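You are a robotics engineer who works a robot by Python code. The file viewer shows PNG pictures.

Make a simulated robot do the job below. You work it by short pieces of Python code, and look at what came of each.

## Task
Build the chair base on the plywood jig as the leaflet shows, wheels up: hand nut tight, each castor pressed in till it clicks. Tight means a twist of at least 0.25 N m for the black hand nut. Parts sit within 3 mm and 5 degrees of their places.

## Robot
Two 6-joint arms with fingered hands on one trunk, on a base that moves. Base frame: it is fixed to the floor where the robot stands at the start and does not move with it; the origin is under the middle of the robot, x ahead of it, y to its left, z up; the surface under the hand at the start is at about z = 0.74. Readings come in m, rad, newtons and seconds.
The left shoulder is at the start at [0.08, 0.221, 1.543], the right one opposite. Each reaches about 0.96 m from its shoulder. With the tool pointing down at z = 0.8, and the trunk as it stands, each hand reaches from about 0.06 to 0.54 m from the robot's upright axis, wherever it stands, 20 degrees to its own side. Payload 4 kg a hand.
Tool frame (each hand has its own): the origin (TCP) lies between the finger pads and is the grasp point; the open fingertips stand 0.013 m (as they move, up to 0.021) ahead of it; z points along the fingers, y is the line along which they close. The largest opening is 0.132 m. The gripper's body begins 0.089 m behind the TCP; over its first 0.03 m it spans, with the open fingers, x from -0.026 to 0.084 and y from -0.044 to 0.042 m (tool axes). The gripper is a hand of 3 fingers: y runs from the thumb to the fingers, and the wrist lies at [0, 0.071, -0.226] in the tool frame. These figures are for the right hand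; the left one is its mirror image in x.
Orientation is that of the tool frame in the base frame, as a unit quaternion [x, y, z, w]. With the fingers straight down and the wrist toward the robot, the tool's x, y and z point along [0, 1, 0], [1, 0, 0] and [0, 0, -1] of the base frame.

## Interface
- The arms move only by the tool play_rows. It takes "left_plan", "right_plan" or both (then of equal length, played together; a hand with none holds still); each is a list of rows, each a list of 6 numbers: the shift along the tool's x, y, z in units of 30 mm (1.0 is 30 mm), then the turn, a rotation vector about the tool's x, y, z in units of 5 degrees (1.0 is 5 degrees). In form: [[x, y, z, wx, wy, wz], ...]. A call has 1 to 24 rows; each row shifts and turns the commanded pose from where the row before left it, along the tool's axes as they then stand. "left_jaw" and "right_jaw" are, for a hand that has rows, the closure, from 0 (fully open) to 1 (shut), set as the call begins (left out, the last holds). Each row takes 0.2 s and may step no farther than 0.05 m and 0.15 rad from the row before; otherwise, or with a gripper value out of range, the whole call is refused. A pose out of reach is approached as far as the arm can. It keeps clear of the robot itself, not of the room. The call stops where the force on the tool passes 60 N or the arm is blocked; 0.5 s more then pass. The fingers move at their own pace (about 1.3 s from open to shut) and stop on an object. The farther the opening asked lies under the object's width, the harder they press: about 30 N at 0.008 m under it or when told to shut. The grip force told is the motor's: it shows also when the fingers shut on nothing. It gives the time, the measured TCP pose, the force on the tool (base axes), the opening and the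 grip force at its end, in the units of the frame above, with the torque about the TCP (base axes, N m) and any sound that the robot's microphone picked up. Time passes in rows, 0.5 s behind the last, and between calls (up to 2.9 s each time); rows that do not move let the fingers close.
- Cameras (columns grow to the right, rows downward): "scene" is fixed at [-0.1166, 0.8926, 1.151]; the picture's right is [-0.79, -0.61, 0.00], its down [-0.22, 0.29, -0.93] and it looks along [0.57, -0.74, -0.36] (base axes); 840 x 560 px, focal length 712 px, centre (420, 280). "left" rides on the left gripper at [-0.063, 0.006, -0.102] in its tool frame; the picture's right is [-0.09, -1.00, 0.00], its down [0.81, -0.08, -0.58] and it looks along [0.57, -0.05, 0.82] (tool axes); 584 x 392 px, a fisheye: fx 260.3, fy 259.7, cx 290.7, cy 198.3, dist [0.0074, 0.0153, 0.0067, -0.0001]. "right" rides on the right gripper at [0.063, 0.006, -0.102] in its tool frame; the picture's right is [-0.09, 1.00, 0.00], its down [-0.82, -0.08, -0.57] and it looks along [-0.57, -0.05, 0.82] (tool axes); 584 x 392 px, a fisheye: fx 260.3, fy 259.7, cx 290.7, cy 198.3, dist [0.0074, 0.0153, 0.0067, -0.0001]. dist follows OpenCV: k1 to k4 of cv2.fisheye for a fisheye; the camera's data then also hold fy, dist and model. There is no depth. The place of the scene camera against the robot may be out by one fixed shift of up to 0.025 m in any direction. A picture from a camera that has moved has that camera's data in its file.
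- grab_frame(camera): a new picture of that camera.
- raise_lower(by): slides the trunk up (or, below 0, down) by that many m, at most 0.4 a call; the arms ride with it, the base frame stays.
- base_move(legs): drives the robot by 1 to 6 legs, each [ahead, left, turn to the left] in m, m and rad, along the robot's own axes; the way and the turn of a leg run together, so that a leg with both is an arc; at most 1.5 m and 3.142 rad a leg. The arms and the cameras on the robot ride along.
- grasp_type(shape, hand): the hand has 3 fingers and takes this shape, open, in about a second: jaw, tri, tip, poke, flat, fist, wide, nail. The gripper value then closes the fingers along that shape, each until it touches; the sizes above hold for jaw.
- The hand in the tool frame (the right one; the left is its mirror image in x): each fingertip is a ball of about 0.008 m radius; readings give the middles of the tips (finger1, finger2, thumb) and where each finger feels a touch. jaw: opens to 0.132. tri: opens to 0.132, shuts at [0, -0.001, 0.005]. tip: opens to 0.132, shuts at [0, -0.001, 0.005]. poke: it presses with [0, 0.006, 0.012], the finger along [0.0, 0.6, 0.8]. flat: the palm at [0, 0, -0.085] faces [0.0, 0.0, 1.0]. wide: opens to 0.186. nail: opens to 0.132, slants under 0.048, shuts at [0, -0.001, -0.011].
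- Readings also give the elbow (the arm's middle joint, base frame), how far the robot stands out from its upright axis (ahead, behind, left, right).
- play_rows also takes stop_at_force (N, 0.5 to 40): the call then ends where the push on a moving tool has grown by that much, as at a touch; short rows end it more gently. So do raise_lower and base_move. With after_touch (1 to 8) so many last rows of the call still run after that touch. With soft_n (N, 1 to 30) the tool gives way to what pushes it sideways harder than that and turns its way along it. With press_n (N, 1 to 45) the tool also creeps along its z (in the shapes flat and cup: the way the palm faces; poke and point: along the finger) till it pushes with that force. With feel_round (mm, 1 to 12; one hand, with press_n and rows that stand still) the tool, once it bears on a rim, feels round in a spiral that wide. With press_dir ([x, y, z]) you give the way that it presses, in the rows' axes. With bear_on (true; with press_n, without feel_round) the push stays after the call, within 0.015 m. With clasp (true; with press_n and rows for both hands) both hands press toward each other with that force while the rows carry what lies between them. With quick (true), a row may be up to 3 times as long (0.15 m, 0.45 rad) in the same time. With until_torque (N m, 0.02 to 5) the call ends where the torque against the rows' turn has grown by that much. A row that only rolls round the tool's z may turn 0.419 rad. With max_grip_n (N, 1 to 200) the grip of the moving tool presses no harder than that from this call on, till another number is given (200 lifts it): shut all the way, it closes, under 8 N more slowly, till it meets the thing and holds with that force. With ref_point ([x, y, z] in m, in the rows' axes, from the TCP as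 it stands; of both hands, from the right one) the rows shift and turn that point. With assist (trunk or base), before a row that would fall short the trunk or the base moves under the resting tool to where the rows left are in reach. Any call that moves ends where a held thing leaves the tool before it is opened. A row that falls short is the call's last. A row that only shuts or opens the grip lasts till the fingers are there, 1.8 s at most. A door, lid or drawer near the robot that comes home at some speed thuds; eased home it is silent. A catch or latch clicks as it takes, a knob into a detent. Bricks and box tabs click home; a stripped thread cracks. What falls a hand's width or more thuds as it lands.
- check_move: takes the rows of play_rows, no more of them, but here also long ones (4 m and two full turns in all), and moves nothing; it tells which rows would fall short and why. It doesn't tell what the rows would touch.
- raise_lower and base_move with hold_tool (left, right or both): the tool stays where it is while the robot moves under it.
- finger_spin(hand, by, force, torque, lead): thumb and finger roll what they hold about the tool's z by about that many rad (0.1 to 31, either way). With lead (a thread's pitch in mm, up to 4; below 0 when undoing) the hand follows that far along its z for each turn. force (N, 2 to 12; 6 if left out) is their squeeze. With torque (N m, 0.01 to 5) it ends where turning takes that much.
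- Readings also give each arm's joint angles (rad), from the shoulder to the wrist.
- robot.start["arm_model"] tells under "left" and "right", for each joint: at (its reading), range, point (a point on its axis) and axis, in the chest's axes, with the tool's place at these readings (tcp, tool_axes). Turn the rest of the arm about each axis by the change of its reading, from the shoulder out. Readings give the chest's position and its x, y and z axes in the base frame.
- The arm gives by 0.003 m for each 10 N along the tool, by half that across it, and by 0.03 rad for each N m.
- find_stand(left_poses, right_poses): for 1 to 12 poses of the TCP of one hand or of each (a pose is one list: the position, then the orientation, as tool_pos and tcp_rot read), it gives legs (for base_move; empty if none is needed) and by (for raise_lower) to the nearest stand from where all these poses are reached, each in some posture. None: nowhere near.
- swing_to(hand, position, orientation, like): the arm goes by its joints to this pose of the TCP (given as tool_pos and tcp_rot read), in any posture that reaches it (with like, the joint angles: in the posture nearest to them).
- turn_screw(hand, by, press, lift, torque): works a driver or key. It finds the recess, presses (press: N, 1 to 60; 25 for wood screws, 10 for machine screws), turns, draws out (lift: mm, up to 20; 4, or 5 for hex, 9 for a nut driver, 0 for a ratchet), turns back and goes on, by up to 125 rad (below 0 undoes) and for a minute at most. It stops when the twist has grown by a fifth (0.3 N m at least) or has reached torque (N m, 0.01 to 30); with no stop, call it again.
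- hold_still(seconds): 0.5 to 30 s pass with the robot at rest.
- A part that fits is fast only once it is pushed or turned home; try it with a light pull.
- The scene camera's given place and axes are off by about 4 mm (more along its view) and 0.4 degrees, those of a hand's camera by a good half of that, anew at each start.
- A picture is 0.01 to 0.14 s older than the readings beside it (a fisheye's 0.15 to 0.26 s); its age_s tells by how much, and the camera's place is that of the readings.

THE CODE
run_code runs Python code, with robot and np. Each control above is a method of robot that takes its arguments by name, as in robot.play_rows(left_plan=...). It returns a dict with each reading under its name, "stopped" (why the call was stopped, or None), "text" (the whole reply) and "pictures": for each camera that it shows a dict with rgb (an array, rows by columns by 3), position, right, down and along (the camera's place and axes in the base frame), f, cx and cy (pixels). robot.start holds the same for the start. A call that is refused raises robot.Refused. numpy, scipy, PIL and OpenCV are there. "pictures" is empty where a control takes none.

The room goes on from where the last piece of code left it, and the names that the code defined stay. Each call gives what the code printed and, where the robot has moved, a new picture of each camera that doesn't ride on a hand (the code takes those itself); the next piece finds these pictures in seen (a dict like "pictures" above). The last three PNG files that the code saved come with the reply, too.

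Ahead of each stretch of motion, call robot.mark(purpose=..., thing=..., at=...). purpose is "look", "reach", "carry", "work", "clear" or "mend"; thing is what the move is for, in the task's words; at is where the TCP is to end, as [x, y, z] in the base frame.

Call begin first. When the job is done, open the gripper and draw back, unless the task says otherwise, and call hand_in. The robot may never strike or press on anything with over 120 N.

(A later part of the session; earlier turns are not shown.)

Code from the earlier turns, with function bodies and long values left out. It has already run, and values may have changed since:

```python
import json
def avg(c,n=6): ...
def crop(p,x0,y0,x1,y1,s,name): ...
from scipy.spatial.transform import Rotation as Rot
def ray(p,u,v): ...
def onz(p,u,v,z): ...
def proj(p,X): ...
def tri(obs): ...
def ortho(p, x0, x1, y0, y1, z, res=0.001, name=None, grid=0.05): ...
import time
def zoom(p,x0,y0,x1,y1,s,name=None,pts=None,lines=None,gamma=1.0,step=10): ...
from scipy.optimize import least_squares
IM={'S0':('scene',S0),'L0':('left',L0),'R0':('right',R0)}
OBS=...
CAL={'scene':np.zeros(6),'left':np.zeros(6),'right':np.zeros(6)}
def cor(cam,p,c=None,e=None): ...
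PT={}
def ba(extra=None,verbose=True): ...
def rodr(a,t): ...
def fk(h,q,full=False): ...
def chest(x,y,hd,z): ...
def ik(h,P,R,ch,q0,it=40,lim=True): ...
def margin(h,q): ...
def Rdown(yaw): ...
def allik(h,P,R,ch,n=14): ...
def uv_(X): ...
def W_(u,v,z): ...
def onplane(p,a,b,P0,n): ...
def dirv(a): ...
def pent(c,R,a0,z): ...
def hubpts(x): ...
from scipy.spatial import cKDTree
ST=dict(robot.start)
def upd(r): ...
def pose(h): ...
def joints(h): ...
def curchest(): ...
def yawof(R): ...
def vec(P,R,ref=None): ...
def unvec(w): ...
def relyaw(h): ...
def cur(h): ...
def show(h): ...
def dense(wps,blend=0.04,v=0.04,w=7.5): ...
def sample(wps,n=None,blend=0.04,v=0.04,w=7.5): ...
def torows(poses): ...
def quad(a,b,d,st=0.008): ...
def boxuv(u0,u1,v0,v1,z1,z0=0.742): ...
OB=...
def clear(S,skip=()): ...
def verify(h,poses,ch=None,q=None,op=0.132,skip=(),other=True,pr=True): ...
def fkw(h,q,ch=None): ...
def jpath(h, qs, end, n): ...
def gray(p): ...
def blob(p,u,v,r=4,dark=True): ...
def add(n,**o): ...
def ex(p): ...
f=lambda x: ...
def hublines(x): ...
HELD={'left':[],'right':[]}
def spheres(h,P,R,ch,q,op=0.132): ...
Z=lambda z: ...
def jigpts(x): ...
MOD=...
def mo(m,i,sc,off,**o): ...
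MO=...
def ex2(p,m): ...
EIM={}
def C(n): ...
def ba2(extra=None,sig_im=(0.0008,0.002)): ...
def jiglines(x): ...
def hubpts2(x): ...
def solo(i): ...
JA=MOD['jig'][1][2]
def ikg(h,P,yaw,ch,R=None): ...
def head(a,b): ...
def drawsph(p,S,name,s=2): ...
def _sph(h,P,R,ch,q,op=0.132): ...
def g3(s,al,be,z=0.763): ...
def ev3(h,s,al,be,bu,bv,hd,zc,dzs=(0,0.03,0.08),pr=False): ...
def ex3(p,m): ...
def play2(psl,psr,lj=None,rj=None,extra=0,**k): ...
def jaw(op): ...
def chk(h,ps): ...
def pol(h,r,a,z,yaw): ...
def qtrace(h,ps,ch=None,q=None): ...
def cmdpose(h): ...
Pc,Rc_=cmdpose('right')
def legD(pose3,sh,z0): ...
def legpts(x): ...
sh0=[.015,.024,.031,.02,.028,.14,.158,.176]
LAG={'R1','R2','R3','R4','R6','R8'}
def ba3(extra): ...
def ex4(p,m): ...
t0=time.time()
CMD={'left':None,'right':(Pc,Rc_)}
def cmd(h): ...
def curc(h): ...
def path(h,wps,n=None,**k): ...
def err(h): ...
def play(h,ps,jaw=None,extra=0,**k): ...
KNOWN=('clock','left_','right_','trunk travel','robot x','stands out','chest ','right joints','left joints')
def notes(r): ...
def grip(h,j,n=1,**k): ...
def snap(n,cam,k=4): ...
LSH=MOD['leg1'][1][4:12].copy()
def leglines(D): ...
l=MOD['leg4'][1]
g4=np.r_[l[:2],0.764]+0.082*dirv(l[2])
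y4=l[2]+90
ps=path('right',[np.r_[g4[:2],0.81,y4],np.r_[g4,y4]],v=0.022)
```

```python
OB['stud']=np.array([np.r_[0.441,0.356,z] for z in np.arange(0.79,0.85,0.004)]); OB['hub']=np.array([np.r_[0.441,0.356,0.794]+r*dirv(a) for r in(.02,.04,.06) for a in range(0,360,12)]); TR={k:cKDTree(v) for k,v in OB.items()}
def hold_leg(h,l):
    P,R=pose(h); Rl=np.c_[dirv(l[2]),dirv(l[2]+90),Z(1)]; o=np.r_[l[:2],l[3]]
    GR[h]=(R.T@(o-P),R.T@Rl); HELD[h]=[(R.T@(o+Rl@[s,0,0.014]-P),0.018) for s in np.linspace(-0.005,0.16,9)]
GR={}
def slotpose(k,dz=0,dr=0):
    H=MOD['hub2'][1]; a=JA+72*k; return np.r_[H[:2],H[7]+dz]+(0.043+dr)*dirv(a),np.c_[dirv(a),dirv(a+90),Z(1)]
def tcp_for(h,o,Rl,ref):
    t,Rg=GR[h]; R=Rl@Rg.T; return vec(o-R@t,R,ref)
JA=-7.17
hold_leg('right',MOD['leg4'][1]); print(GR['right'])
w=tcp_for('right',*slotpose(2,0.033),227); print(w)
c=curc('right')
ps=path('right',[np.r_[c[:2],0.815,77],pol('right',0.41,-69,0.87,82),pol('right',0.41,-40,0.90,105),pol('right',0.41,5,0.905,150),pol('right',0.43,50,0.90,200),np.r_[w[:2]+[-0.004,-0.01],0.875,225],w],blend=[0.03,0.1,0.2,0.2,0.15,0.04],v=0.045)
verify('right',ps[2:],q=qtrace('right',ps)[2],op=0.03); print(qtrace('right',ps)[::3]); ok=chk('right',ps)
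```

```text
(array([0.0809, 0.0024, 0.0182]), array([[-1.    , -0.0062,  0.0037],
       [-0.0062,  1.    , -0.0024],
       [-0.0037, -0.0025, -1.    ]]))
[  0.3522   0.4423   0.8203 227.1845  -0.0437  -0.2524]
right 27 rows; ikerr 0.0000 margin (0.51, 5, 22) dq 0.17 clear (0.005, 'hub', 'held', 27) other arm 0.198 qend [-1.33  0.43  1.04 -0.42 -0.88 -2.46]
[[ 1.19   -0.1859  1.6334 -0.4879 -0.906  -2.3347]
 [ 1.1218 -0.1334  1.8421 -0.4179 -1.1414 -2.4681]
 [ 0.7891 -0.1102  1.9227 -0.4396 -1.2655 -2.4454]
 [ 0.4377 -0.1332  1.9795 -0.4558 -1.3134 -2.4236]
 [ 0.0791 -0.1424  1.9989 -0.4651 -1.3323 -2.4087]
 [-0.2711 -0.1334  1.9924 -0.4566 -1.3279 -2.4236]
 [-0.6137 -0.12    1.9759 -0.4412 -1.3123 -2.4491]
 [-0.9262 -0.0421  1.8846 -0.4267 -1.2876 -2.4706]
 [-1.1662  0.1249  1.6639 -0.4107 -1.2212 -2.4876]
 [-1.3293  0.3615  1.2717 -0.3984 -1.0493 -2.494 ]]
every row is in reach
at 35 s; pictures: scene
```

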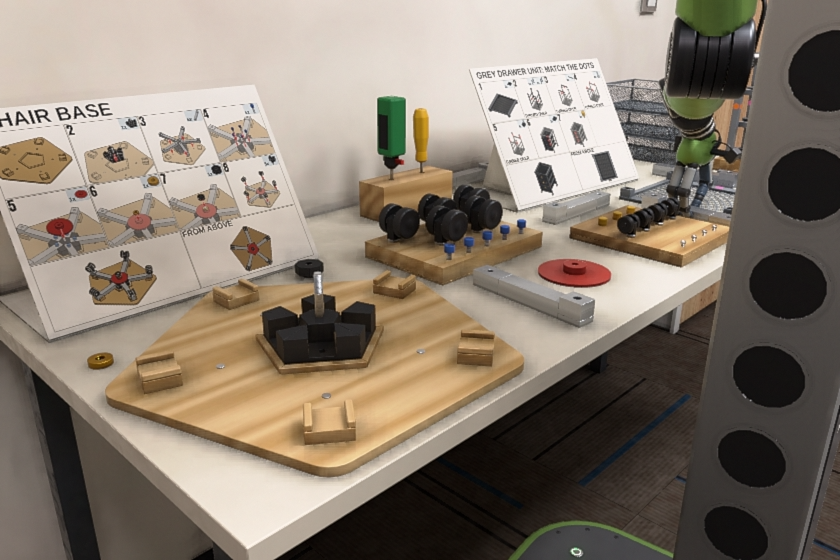

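```python
robot.mark(purpose='carry',thing='leg',at=(w[:3]-[0,0,.033]).tolist())
ps=path('right',[np.r_[c[:2],0.805,77],pol('right',0.385,-73,0.845,79)],blend=0.02,v=0.03)
r=play('right',ps); print(ST['right_fingertips'])
if not r['stopped'] and ST['right_gripper_width']>0.024:
    ps=path('right',[pol('right',0.40,-62,0.885,86),pol('right',0.40,-35,0.90,110),pol('right',0.39,5,0.905,150),pol('right',0.42,48,0.90,198),np.r_[w[:2]+[-0.004,-0.01],0.87,225],w],blend=[0.1,0.2,0.2,0.15,0.04],v=0.05,w=8.4,n=24)
    mx=max(np.linalg.norm(r[:3]) for r in torows(ps))*0.03; mr=max(np.linalg.norm(r[3:]) for r in torows(ps))*np.radians(5); print(mx,mr)
    verify('right',ps,op=0.03,skip=('hub',))
    if chk('right',ps):
        r=play('right',ps,**(dict(quick=True) if mx>0.0499 or mr>0.149 else {}))
        r=upd(robot.hold_still(seconds=0.5)); show('right'); err('right'); print(r['right_fingertips'])
        p=snap('R11','right'); s=snap('S5','scene'); 
        zoom(p,0,0,584,392,3,'a.png',step=20,gamma=0.8); zoom(s,220,230,440,460,6,'b.png',gamma=0.7)
```

```text
right P [ 0.2904 -0.4868  0.8442] yaw 79.10 tilt [-0.01 -0.11] F [1.1, -0.5, -2.1] T [0.01, -0.01, 0.0] w 0.0279 g 30.7 q [ 1.18 -0.16  1.85 -0.4  -1.11 -2.49]
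  meas-cmd mm [-0.8  0.2 -0.8] deg [ 0.1  -0.01 -0.11]
[[0.0124, 0.0224, 0.005], [-0.0121, 0.0227, 0.0053], [0.0002, -0.0194, 0.0013]]
0.05030952394139702 0.143127470639047
right 24 rows; ikerr 0.0000 margin (0.51, 5, 22) dq 0.18 clear (0.015, 'stud', 'held', 22) other arm 0.199 qend [-1.33  0.43  1.04 -0.42 -0.88 -2.46]
every row is in reach
right P [0.3513 0.4423 0.8208] yaw 227.18 tilt [ 0.09 -0.4 ] F [-1.4, 1.0, -2.3] T [0.02, 0.02, 0.03] w 0.0269 g 29.7 q [-1.34  0.41  1.08 -0.43 -0.89 -2.46]
  meas-cmd mm [-0.9  0.   0.5] deg [-0.    0.13 -0.15]
right P [0.3515 0.4427 0.821 ] yaw 227.18 tilt [ 0.09 -0.4 ] F [-0.9, 0.1, -1.8] T [0.0, -0.02, -0.01] w 0.0269 g 30.3 q [-1.34  0.41  1.07 -0.43 -0.89 -2.46]
  meas-cmd mm [-0.7  0.4  0.7] deg [-0.    0.13 -0.15]
[[0.0121, 0.0211, 0.0058], [-0.0122, 0.0211, 0.005], [0.0002, -0.0192, 0.0032]]
at 43 s; pictures: scene, a.png, b.png
```

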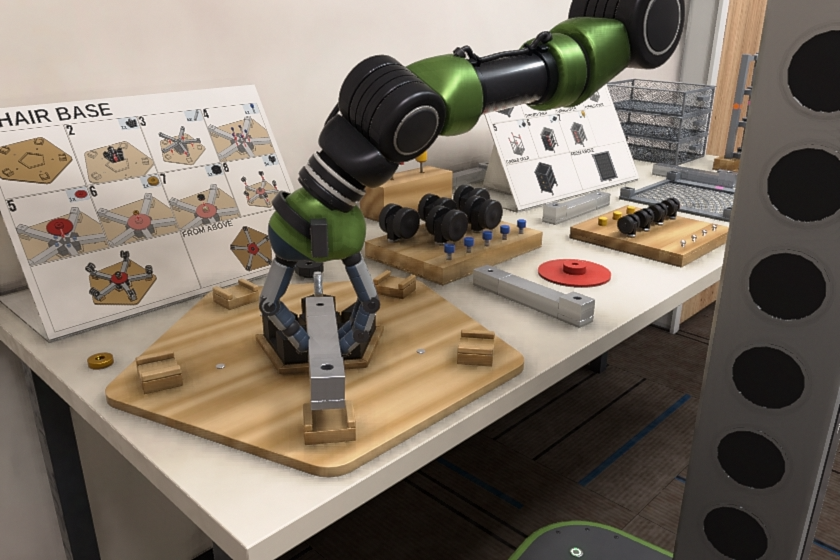

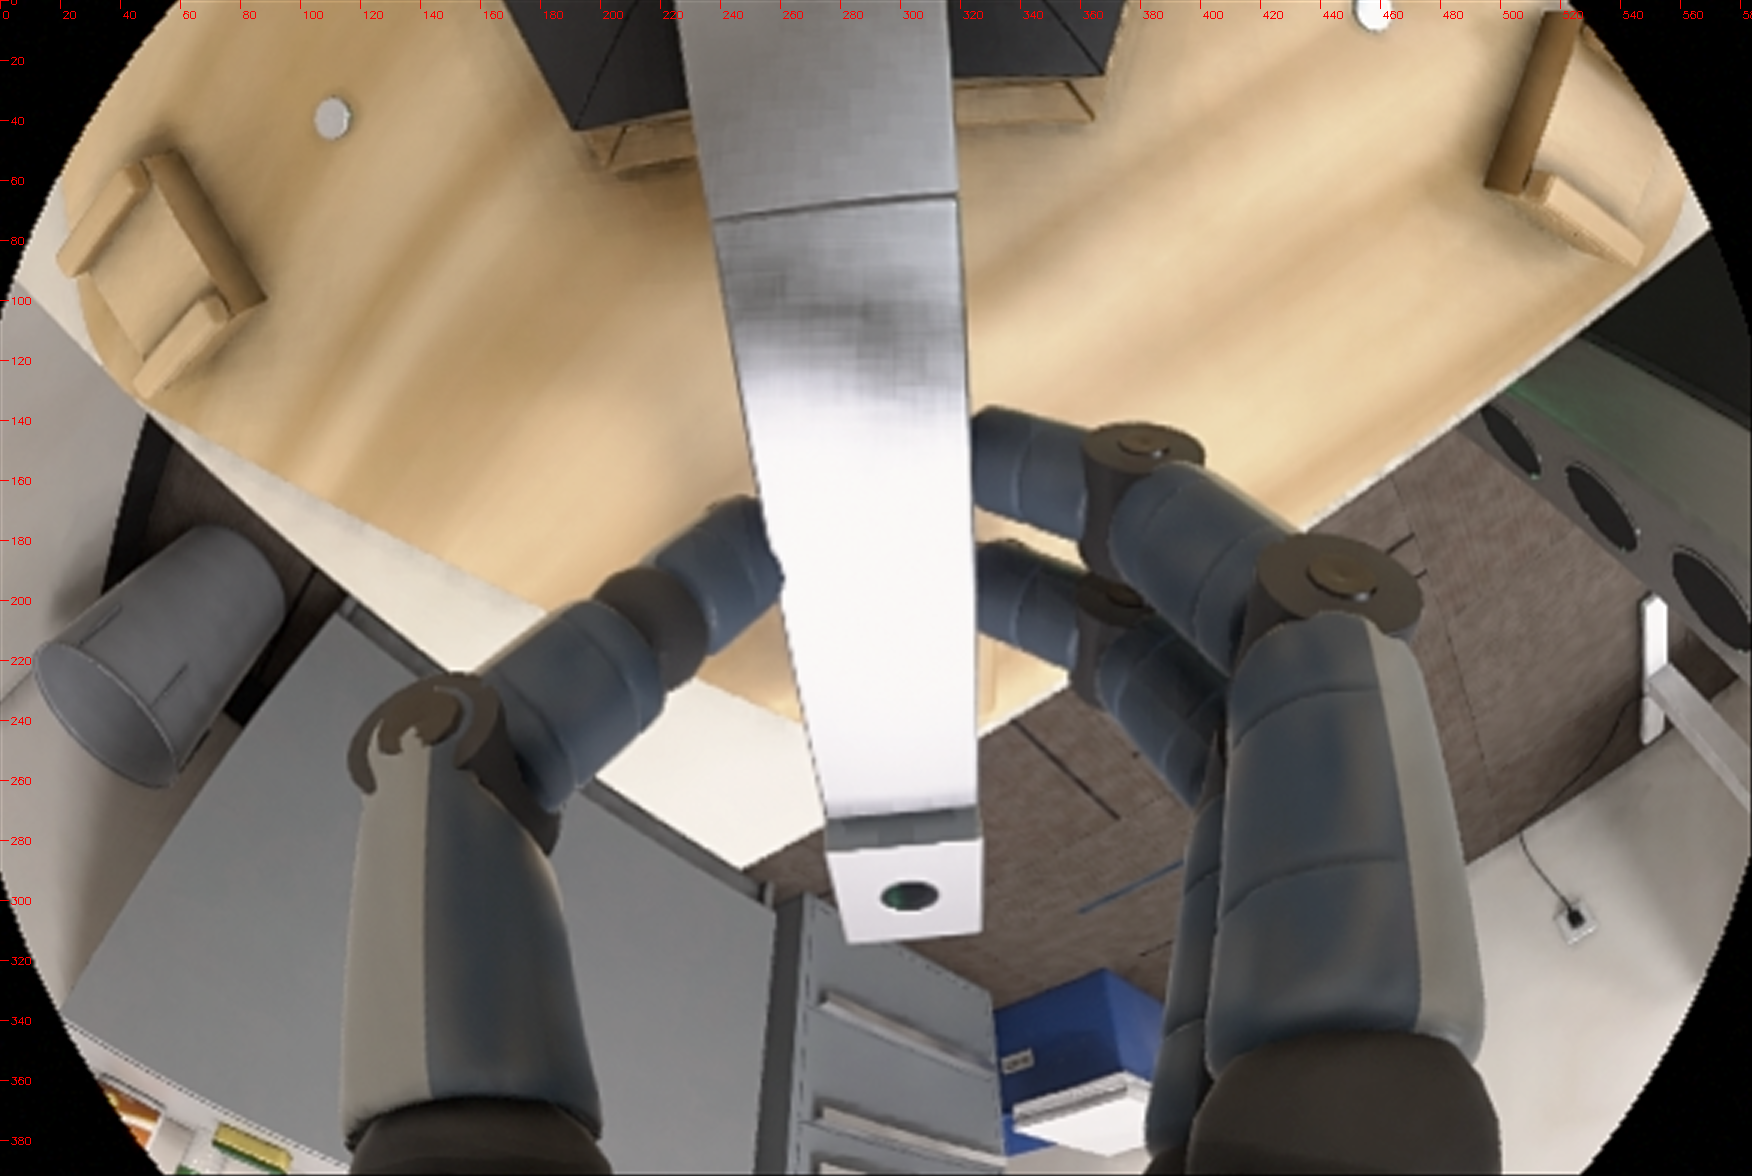

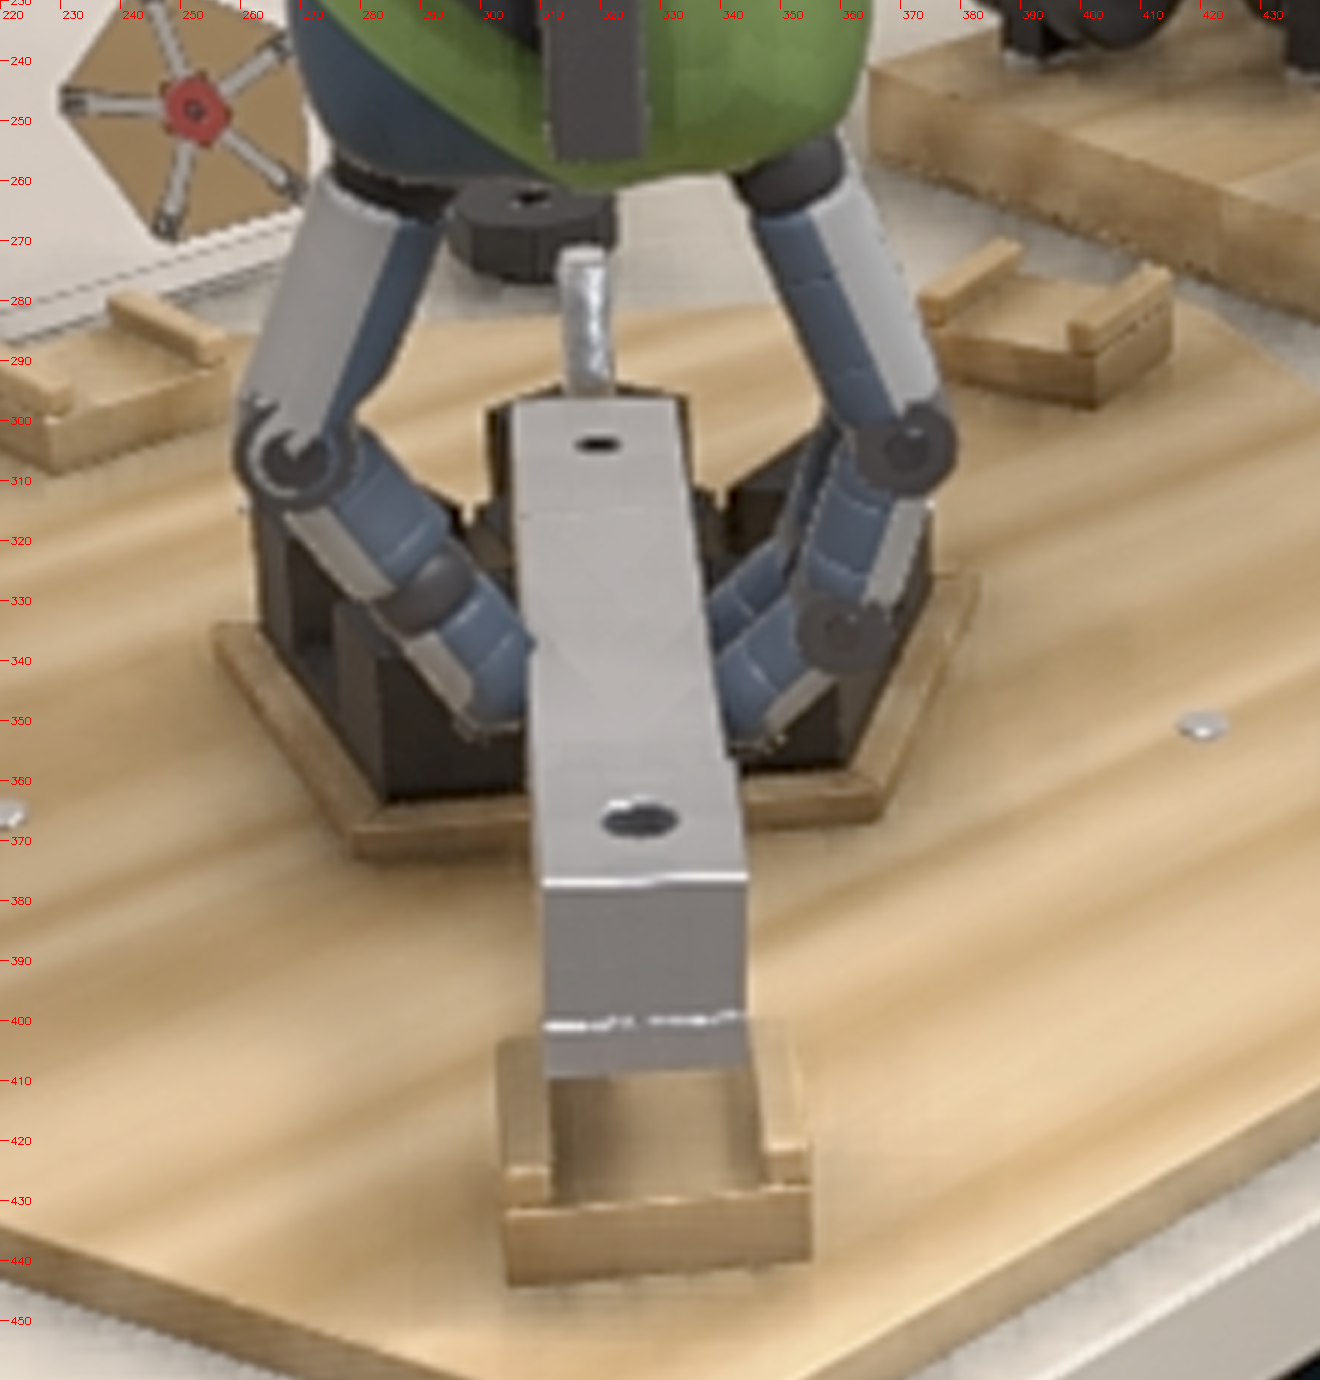

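```python
def leg6(x,sh=None):
    # x: pin-hole bottom xyz, psi, roll, pitch (deg)
    D=legD([0,0,0],LSH if sh is None else sh,0); Rl=Rot.from_euler('ZYX',[x[3],x[5],x[4]],degrees=True).as_matrix(); return {k:x[:3]+Rl@v for k,v in D.items()}
def legpts6(x): return leg6(np.r_[x[0],x[1],x[3],x[2],x[12],x[13]],x[4:12])
o,Rl=slotpose(2,0.033)
MOD['legA']=[legpts6,np.r_[o[:2],136.8,o[2],LSH,0,0]]
mo('legA','S5',6,(220,230),itm=(511,403),itp=(677,401),pin=(597,444),soc=(640,821),otm=(541,882),otp=(747,877),obm=(545,1079),obp=(748,1069))
mo('legA','R11',3,(0,0),sem=(714,220),sep=(959,192),stm=(826,853),stp=(983,838),otm=(846,943),otp=(982,932),soc=(909,896))
mo('jig','R11',3,(0,0),s1=(333,118),s3=(1374,12),no1=(613,172),no2=(1094,121),cb1ip=(267,298),cb1im=(175,152),cb3im=(1485,187))
mo('hub2','R11',3,(0,0),t4=(575,130),t0=(1104,75))
add('tcorner',R11=(247.3,289.7))
mo('leg4','R10',3,(0,0),sem=(722,216),sep=(970,189),stm=(834,852),stp=(991,839),soc=(918,898),otm=(853,940),otp=(988,932))
mo('leg2','R10',3,(0,0),pin=(1093,1021),soc=(1539,923))
ba3(ex4); LSH=MOD['leg1'][1][4:12].copy()
```

```text
jig [ 0.441   0.3561 -7.1135  0.756   0.1197  0.0814  0.072   0.0067  0.166   0.2039  0.0234  0.0164  0.0137  0.0206]
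hub0 [  0.7474   0.0022 158.9309   0.0713   0.7444   0.7818   0.0157   0.7576   0.0215   0.0431]
hub1 [  0.4387   0.3569 172.4379   0.0713   0.7826   0.82     0.0157   0.7958   0.0215   0.0431  -1.3982  -0.3809]
hub2 [  0.4409   0.3565 172.7553   0.0712   0.7559   0.7933   0.0158   0.7691   0.0215   0.0431]
leg1 [  0.3951   0.0512 168.0097   0.7443   0.0148   0.0244   0.0323   0.0202   0.0304   0.1396   0.1574   0.1751]
leg4 [  0.1948  -0.4515 -13.0761   0.7445   0.0148   0.0244   0.0323   0.0202   0.0304   0.1397   0.1574   0.1751]
leg2 [ 0.4529 -0.4598 82.8815  0.7444  0.0148  0.0244  0.0323  0.0202  0.0304  0.1396  0.1574  0.1751]
legA [  0.4106   0.3861 136.8622   0.802    0.0148   0.0244   0.0323   0.0202   0.0304   0.1396   0.1574   0.1751  -2.3471   0.4521]
S0 rms 0.35 [0.] {'jig.ni2': [-1.3, 0.2]}
L0 rms 0.18 [ 0.   0.   0.  -0.1  0.2  0.1] {}
R0 rms 0.28 [-0.2  0.1 -0.1 -0.5 -0.4 -0.9] {}
R1 rms 0.30 [ 0.8  0.2  0.8 -2.9 -2.1  0.6] {}
R2 rms 0.41 [-0.4  1.6  1.9  0.8 -0.4 -0.5] {}
R3 rms 0.48 [-0.2  0.2  0.1 -2.2 -1.  -0.7] {'hub0.h1': [-1.4, 0.9]}
R4 rms 0.32 [-0.8  0.   0.  -2.   1.3  1. ] {}
R6 rms 0.73 [ 0.3 -0.3 -1.8  4.  -3.9 -2.6] {'washer': [-1.6, 0.5], 'jig.no4': [-1.3, -0.2], 'jig.s0': [-1.7, 0.7], 'jig.s2': [2.2, 1.4]}
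S2 rms 0.52 [0.] {'hub1.t3': [-0.5, -1.4]}
R7 rms 0.48 [0.2 0.1 0.  0.2 1.1 0.3] {'jig.cb1im': [1.7, -0.9]}
R8 rms 0.61 [ 0.1  0.5  3.8 -2.4  4.2 -1.9] {'jig.cb1im': [2.9, -0.6], 'hub2.t2': [-0.2, -1.3], 'hub2.ot2p': [-0.4, -1.7]}
S4 rms 0.32 [0.] {}
R9 rms 0.42 [-0.1 -0.1 -0.5  0.4 -0.4 -0.2] {}
R10 rms 0.39 [ 0.1  0.1  1.   0.  -0.1  0.4] {}
R11 rms 0.51 [-0.  -0.2 -0.3 -0.  -0.1  0.9] {'jig.cb1im': [1.9, 0.1]}
S5 rms 0.33 [0.] {}
{'scene': array([-0.0034,  0.0067,  0.0048, -0.0084,  0.0064, -0.0021]), 'left': array([ 0.0006,  0.0003,  0.0002, -0.0011,  0.0032,  0.0012]), 'right': array([ 0.0005,  0.0018,  0.0013, -0.0021, -0.0027,  0.0041])}
at 43 s; pictures: none, as the robot has not moved
```

```python
def hold_leg6(h,x):
    P,R=pose(h); Rl=Rot.from_euler('ZYX',[x[3],x[5],x[4]],degrees=True).as_matrix(); GR[h]=(R.T@(x[:3]-P),R.T@Rl)
def legnow(h,k):
    P,R=pose(h); t,Rg=GR[h]; o=P+R@t; Rl=R@Rg; o0,R0_=slotpose(k); d=R0_.T@(o-o0); e=R0_.T@(o+Rl@[0.145,0,0]-o0); a=Rot.from_matrix(R0_.T@Rl).as_euler('ZYX',degrees=True)
    print('  leg vs slot: radial %.1f lateral %.1f up %.1f | cradle end lateral %.1f up %.1f | yaw %.2f pitch %.2f roll %.2f'%(*(d*1000),e[1]*1000,e[2]*1000,*a)); return d,e,a
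def goto_meas(h,w,gain=1.0): return curc(h)+(w-cur(h))*gain
JA=-7.18
a=MOD['legA'][1]; hold_leg6('right',np.r_[a[0],a[1],a[3],a[2],a[12],a[13]]); print(GR['right']); legnow('right',2)
w=tcp_for('right',*slotpose(2,0.0265,0.0003),227); print(w)
w2=w.copy(); w2[:2]-=0.0008*dirv(73)[:2]
ps=path('right',[w2],n=3); r=play('right',ps,extra=1); d,e,a=legnow('right',2)
```

```text
(array([0.0817, 0.0015, 0.0193]), array([[-1.    , -0.0055, -0.004 ],
       [-0.0056,  0.9994,  0.035 ],
       [ 0.0038,  0.035 , -0.9994]]))
  leg vs slot: radial -0.6 lateral -0.8 up 32.9 | cradle end lateral -0.7 up 31.8 | yaw 0.04 pitch 0.45 roll -2.35
[  0.351    0.4432   0.8152 227.1365  -1.3145   1.5321]
right P [0.3521 0.4425 0.813 ] yaw 227.18 tilt [-1.52  1.46] F [-0.6, 0.1, -2.1] T [-0.02, 0.0, 0.02] w 0.0272 g 29.9 q [-1.33  0.44  1.02 -0.39 -0.9  -2.48]
  meas-cmd mm [ 1.3  0.  -2.2] deg [ 0.05 -0.21 -0.07]
  leg vs slot: radial -1.1 lateral -0.3 up 24.6 | cradle end lateral -0.1 up 24.1 | yaw 0.05 pitch 0.19 roll 0.10
at 45 s; pictures: scene
```

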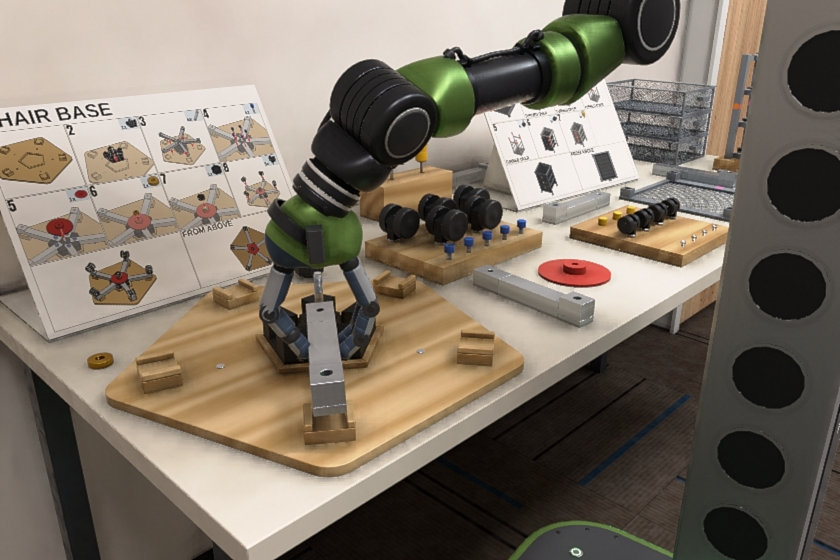

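```python
c=curc('right'); sft=0.0016*dirv(JA+144)+0.0003*dirv(JA+234)
w1=c.copy(); w1[:3]+=sft; w2=w1.copy(); w2[2]-=0.029
ps=[cmd('right'),unvec(w1)]+[unvec(w1+(w2-w1)*t) for t in np.linspace(0,1,9)[1:]]
r=play('right',ps,stop_at_force=5); d,e,a=legnow('right',2)
p=snap('R12','right'); s=snap('S6','scene'); zoom(p,0,0,584,392,2.5,'a.png',step=20,gamma=0.8); zoom(s,220,250,440,460,6,'b.png',gamma=0.7)
```

```text
STOPPED stopped in row 9 (right hand): the force on the tool changed by as much as was asked; the commanded pose now lies on the row's line, as far along as the tool got
  >> stopped in row 9 (right hand): the force on the tool changed by as much as was asked; the commanded pose now lies on the row's line, as far along as the tool got
right P [0.3509 0.4447 0.7887] yaw 227.08 tilt [-1.45  1.31] F [-1.0, -1.4, -0.2] T [0.01, -0.03, -0.02] w 0.0272 g 29.7 q [-1.33  0.47  0.9  -0.43 -0.81 -2.42]
  leg vs slot: radial 1.3 lateral -0.9 up 0.4 | cradle end lateral -1.1 up -0.3 | yaw -0.05 pitch 0.26 roll -0.05
at 47 s; pictures: scene, a.png, b.png
```

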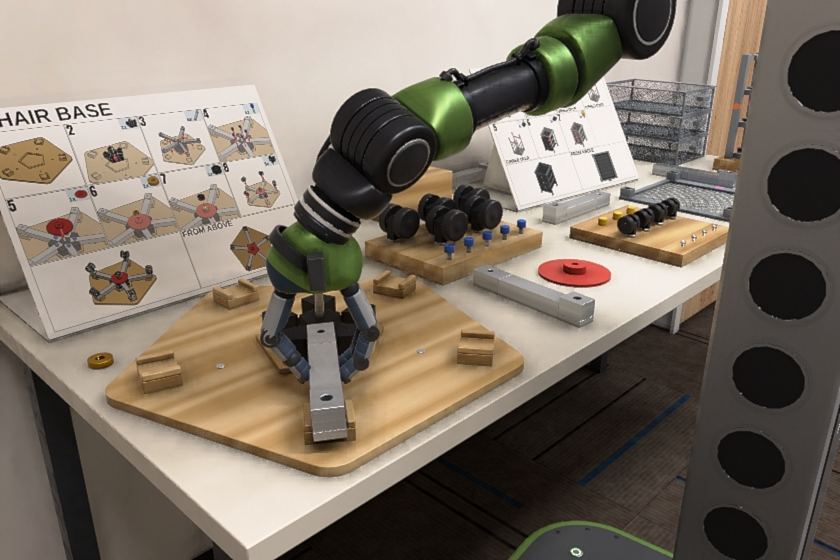

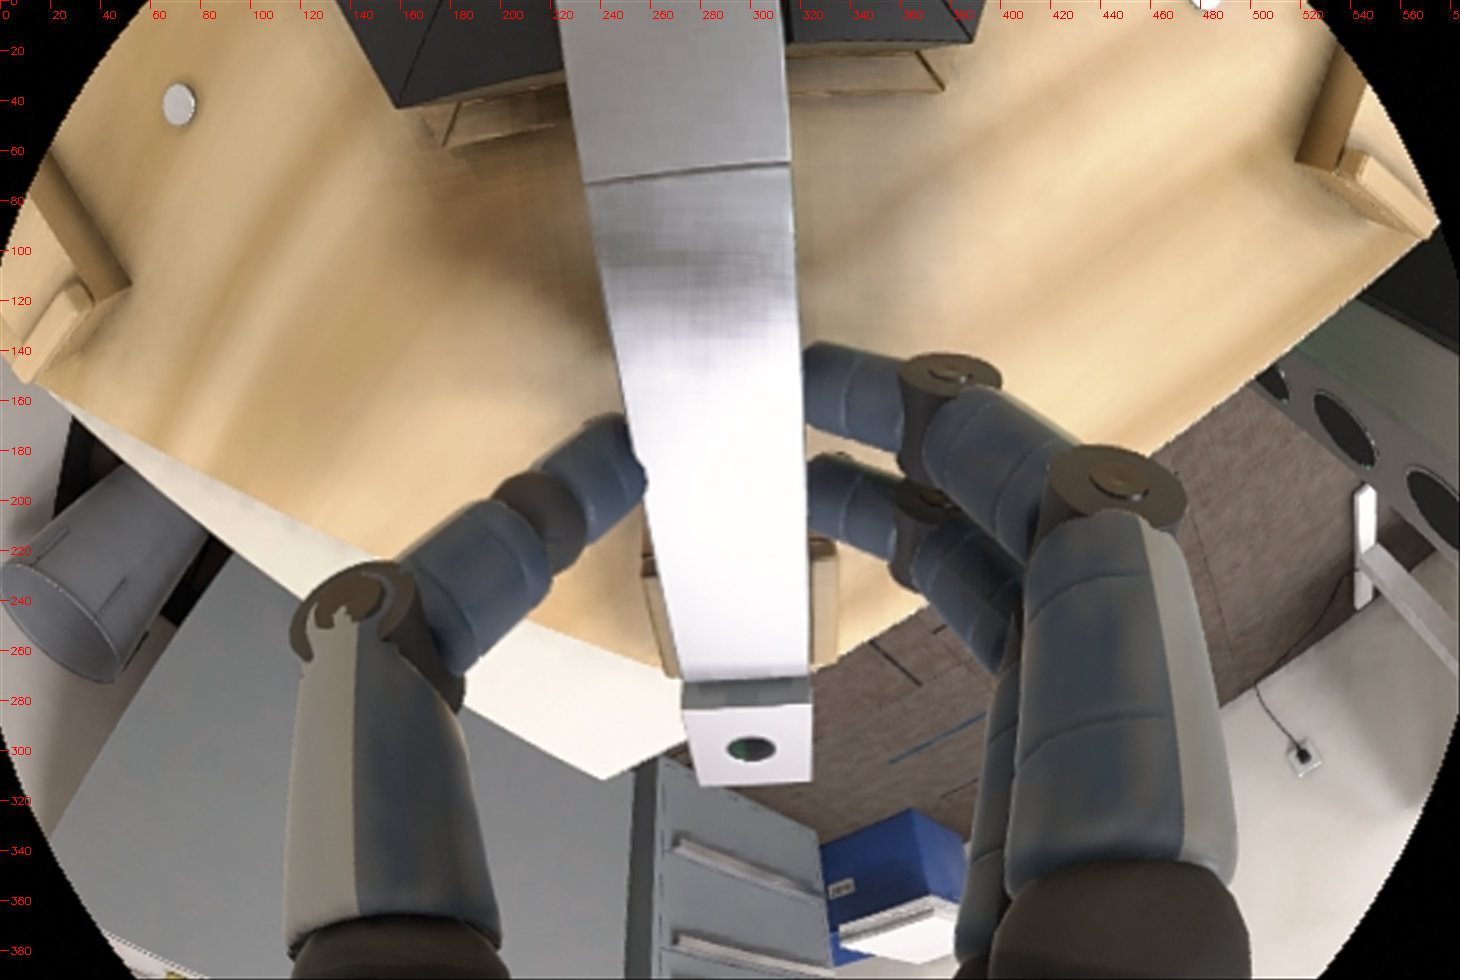

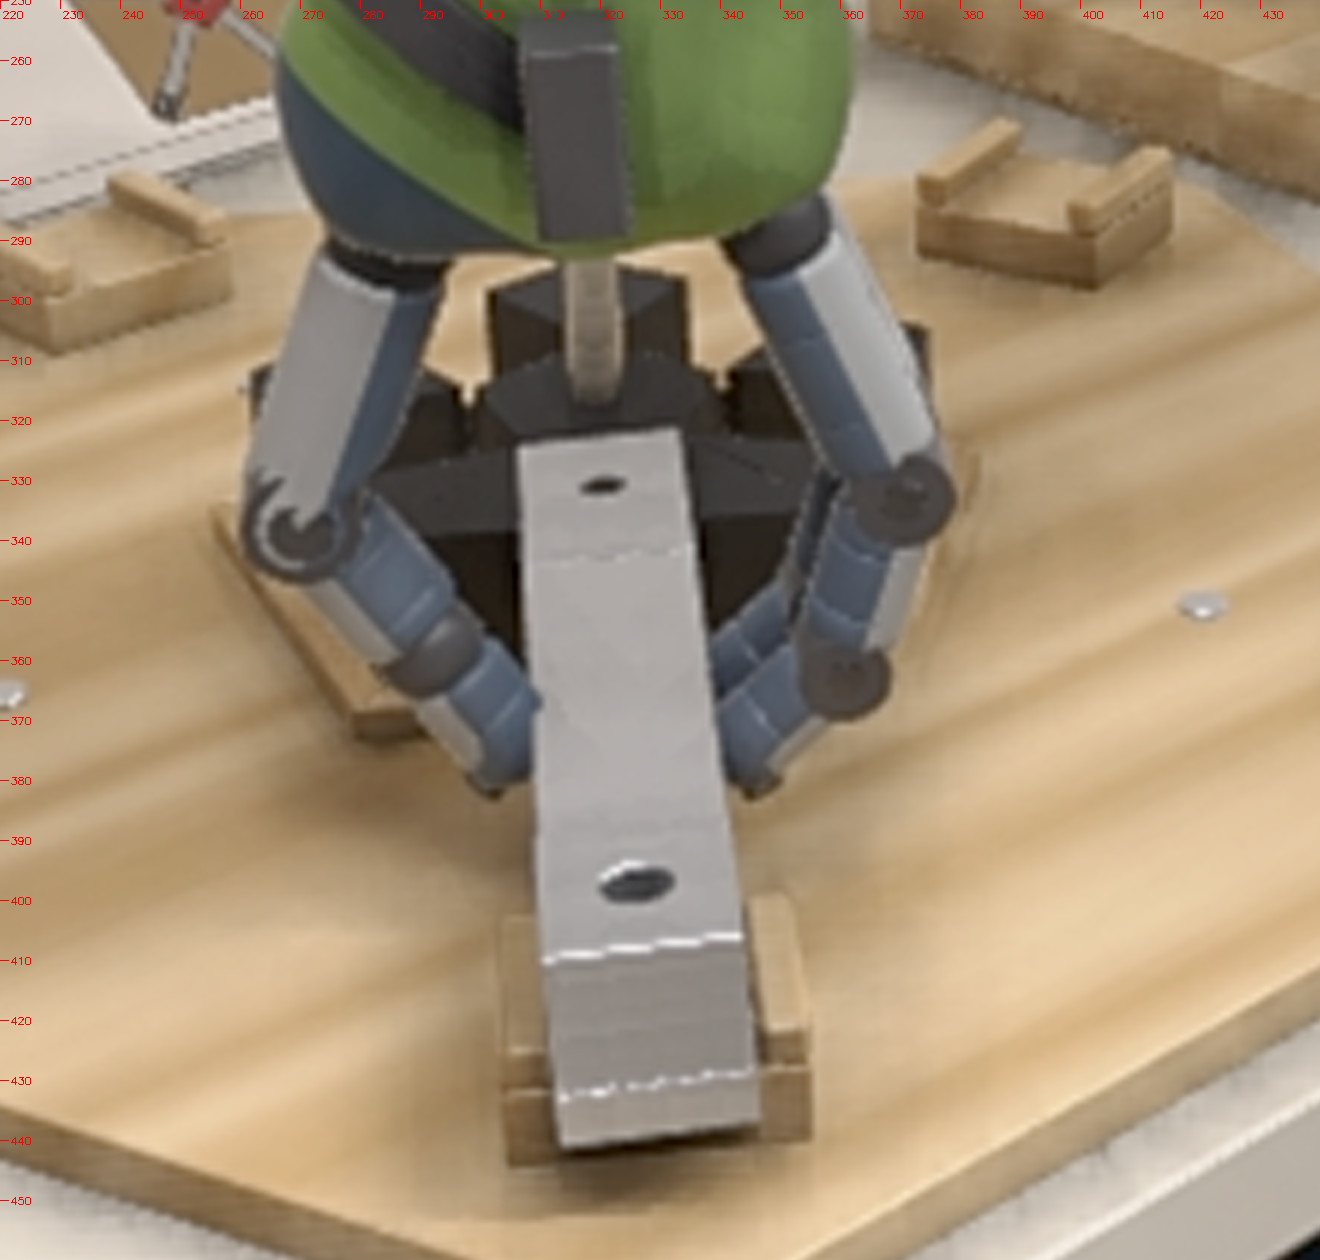

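```python
def pts(sc,off,**o): return {n:(off[0]+uv[0]/sc,off[1]+uv[1]/sc) for n,uv in o.items()}
def refim(i,o,sig=(0.0005,0.001)):
    D={**jigpts(MOD['jig'][1]),**hubpts(MOD['hub2'][1])}; W=np.array([D[n] for n in o]); uv=np.array(list(o.values()))
    s=least_squares(lambda e:np.r_[((proj(cor(*IM[i],None,e),W)-uv)/0.5).ravel(),e/np.repeat(sig,3)],np.zeros(6),x_scale=0.001,loss='soft_l1',f_scale=2); EIM[i]=s.x; print(i,(s.x*1000).round(1),(s.fun[:-6]*.5).round(1))
def fitleg(obs,x0,prior=None):
    def f(x):
        D=leg6(x); r=[((proj(C(i),np.array([D[n] for n in o]))-np.array(list(o.values())))/(0.3 if IM[i][0]=='scene' else 0.5)).ravel() for i,o in obs.items()]
        if prior is not None: r.append((x-x0)/np.array(prior))
        return np.concatenate(r)
    s=least_squares(f,x0,x_scale=[.001]*3+[1]*3,loss='soft_l1',f_scale=2); print('leg',s.x,'res',s.fun.round(1)); return s.x
def vsslot(x,k):
    o0,R0_=slotpose(k); d=R0_.T@(x[:3]-o0); print('  radial %.1f lateral %.1f up %.1f'%tuple(d*1000),'yaw %.2f'%((x[3]-JA-72*k+180)%360-180),'roll,pitch',x[4:].round(2)); return d
refim('R12',pts(2.5,(0,0),s1=(179,104),no1=(442,148),no2=(945,91),cb1ip=(131,285),cb3im=(1295,160),t4=(398,108),t0=(973,42)))
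oS=pts(6,(220,250),itm=(516,446),itp=(679,427),pin=(602,485),soc=(636,883),otm=(541,962),otp=(745,937),obm=(561,1148),obp=(760,1124))
oR=pts(2.5,(0,0),sem=(584,185),sep=(791,162),stm=(681,711),stp=(811,704),otm=(701,786),otp=(812,779),soc=(751,748))
x=fitleg({'S6':oS,'R12':oR},np.r_[slotpose(2)[0],136.8,0,0]); vsslot(x,2)
```

```text
R12 [ 1.  -0.5  0.3 -0.1  0.1  1. ] [ 0.1  0.2  1.6 -0.8 -0.5  0.1 -0.1  0.2  0.1  0.9 -0.2 -0.4 -0.   0.1]
leg [  0.4083   0.387    0.7709 136.8043   2.5117   0.2247] res [ 1.1 -0.1 -2.6  1.2 -0.9 -0.8 -0.1  2.5 -0.3  0.1 -1.9  0.2  0.2 -1.2 -0.9 -2.1 -0.1  0.1  0.8  0.6  0.4 -0.6  1.7 -0.7 -0.1 -0.8  0.3  0.3  0.9  0.5]
  radial 1.7 lateral 0.1 up 1.9 yaw -0.02 roll,pitch [2.51 0.22]
at 47 s; pictures: none, as the robot has not moved
```

```python
hold_leg6('right',x)
w=tcp_for('right',*slotpose(2,0.0008,-0.0002),227); w=goto_meas('right',w); print(curc('right'),w)
r=play('right',path('right',[w],n=3),extra=1); d,e,a=legnow('right',2)
p=snap('R12','right'); s=snap('S6','scene'); zoom(p,0,0,584,392,2.5,'a.png',step=20,gamma=0.8); zoom(s,220,250,440,460,6,'b.png',gamma=0.7)
```

```text
[  0.349    0.4432   0.7883 227.1169  -1.3135   1.5496] [  0.35     0.4413   0.7877 227.1404   0.6714  -0.0058]
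right P [0.3505 0.4408 0.7879] yaw 227.08 tilt [ 0.43 -0.17] F [0.2, -0.4, 1.0] T [0.03, 0.02, 0.03] w 0.0272 g 29.7 q [-1.34  0.43  0.95 -0.47 -0.79 -2.39]
  meas-cmd mm [ 0.5 -0.5  0.2] deg [-0.06 -0.24 -0.16]
  leg vs slot: radial -0.6 lateral 2.5 up 0.7 | cradle end lateral 2.4 up 0.6 | yaw -0.02 pitch 0.01 roll 0.13
at 48 s; pictures: scene, a.png, b.png
```

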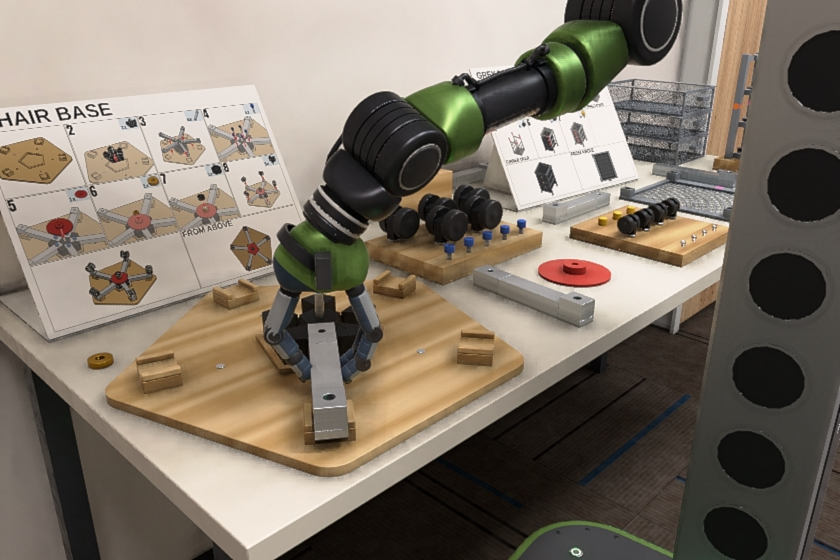

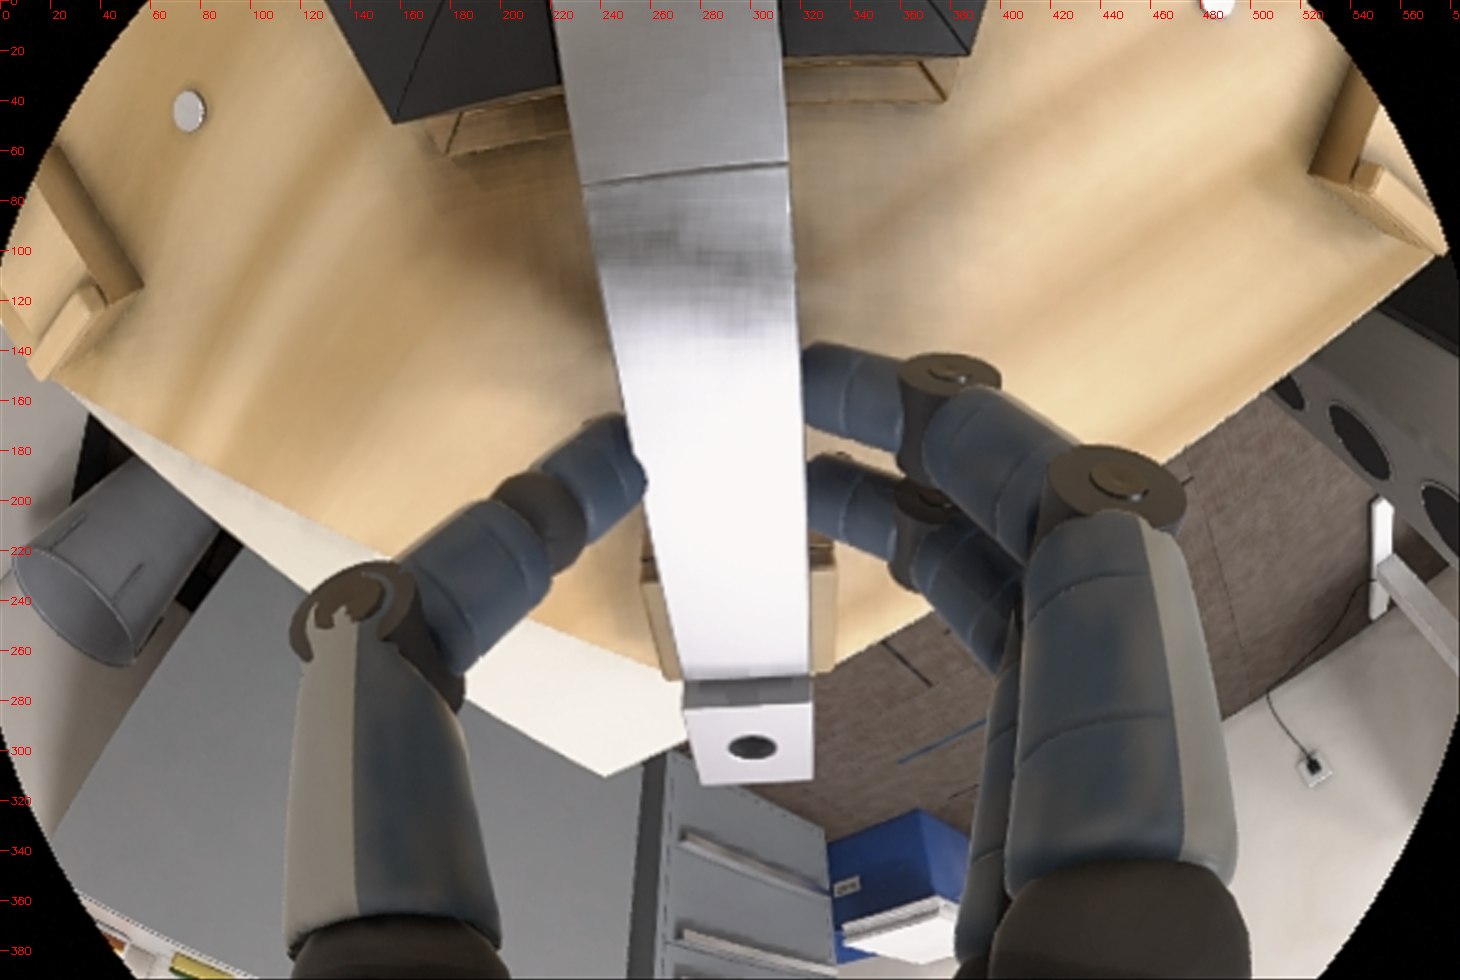

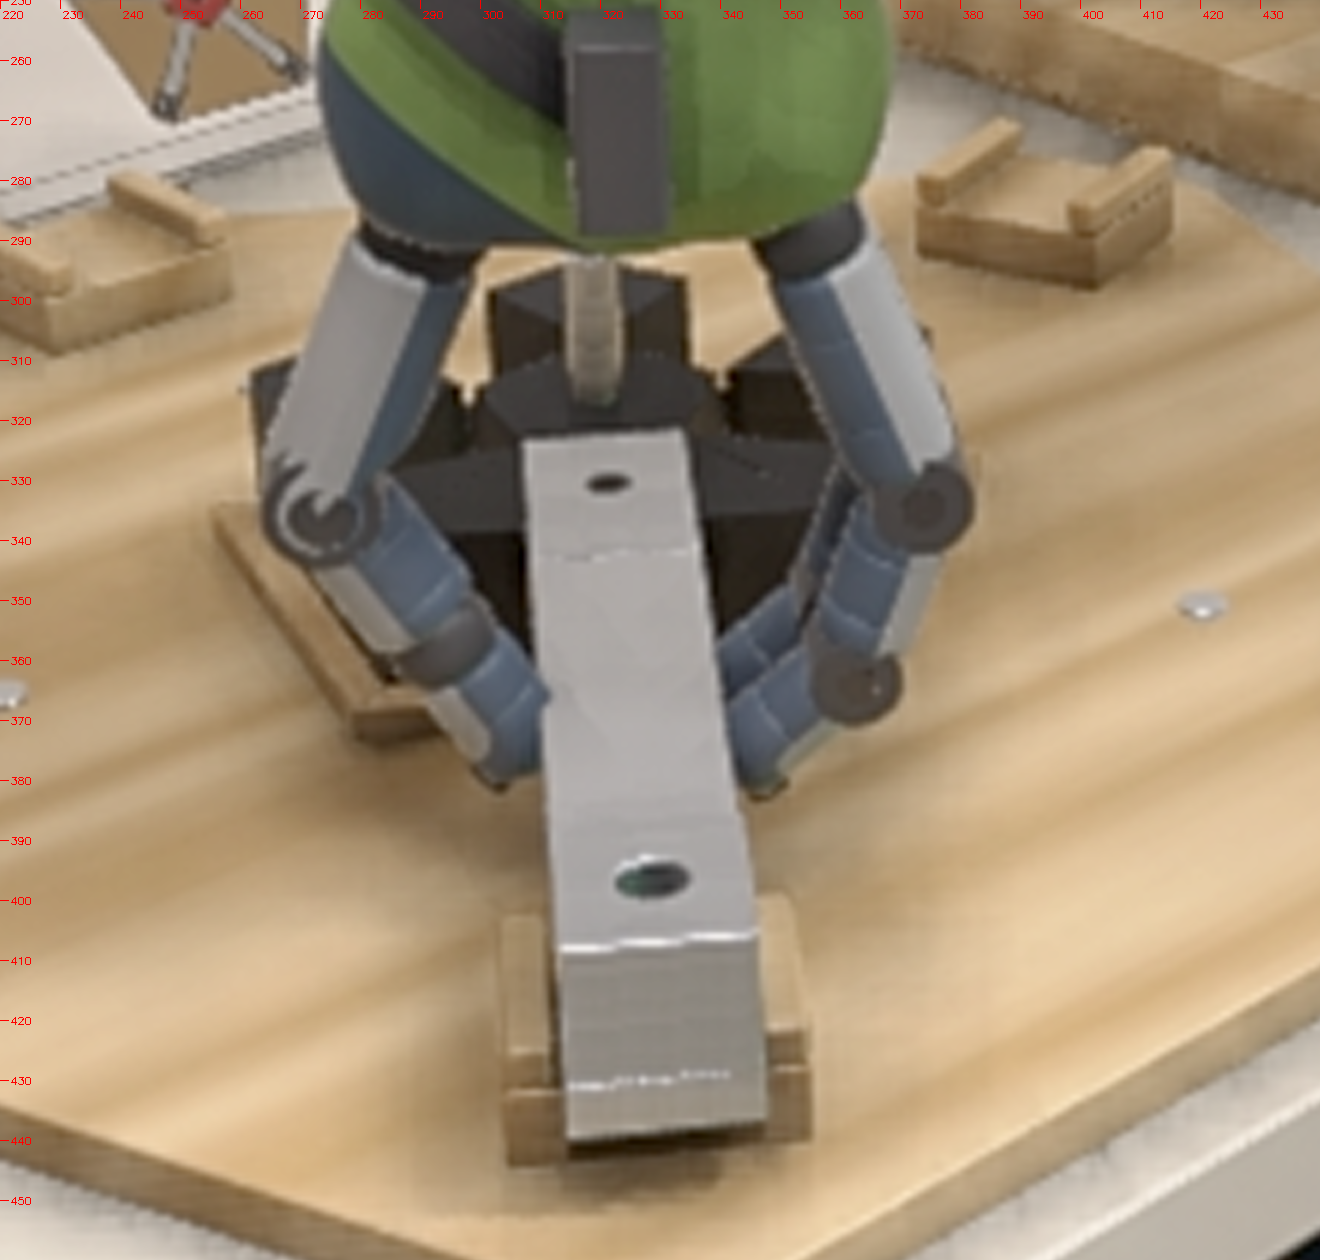

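```python
HELD['right']=[]; c=curc('right')
robot.mark(purpose='clear',thing='leg',at=[0.39,0.39,0.875])
grip('right',jaw(0.055))
ps=path('right',[np.r_[c[:2],0.845,227],(0.385,0.395,0.875,222)],v=0.03,blend=0.03); verify('right',ps,op=0.055)
play('right',ps,extra=2)
p=snap('R13','right'); s=snap('S7','scene'); zoom(p,0,0,584,392,3,'a.png',step=20,gamma=0.8); zoom(s,220,250,440,460,6,'b.png',gamma=0.7)
for nm,o in dict(soc=[(C('R9'),56,229.3),(C('R10'),15.5,284),(C('S0'),729,172),(C('R0'),205,349)],pin=[(C('R10'),101,348.7),(C('R0'),255.7,349)]).items(): print(nm,tri(o),[onz(*a,0.7767 if nm=='soc' else 0.7688) for a in o])
```

```text
right P [0.35   0.441  0.7875] yaw 227.08 tilt [ 0.43 -0.17] F [0.5, 0.4, -0.1] T [0.01, 0.04, 0.01] w 0.0544 g 0.0 q [-1.34  0.43  0.94 -0.47 -0.78 -2.39]
  tips [[0.0121, 0.0335, 0.0051], [-0.0125, 0.0341, 0.0048], [0.0006, -0.0363, 0.0037]] touch None
right 6 rows; ikerr 0.0000 margin (0.45, 5, 5) dq 0.12 clear (0.047, 'hub', 'finger', 0) other arm 0.200 qend [-1.25  0.3   1.39 -0.37 -1.09 -2.55]
right P [0.3851 0.3957 0.8743] yaw 222.20 tilt [ 0.16 -0.2 ] F [0.6, 0.9, -0.2] T [-0.02, -0.01, 0.01] w 0.0547 g 0.0 q [-1.26  0.29  1.41 -0.37 -1.09 -2.55]
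  meas-cmd mm [ 0.1  0.7 -0.7] deg [ 0.2   0.16 -0.2 ]
soc (array([ 0.2888, -0.795 ,  0.7745]), [0.0005, 0.0025, 0.0014, 0.0035]) [array([ 0.2883, -0.7903,  0.7767]), array([ 0.2876, -0.7953,  0.7767]), array([ 0.2876, -0.7913,  0.7767]), array([ 0.296 , -0.7799,  0.7767])]
pin (array([ 0.4424, -0.8106,  0.7642]), [0.0066, 0.0066]) [array([ 0.4453, -0.819 ,  0.7688]), array([ 0.4498, -0.7814,  0.7688])]
at 51 s; pictures: scene, a.png, b.png
```

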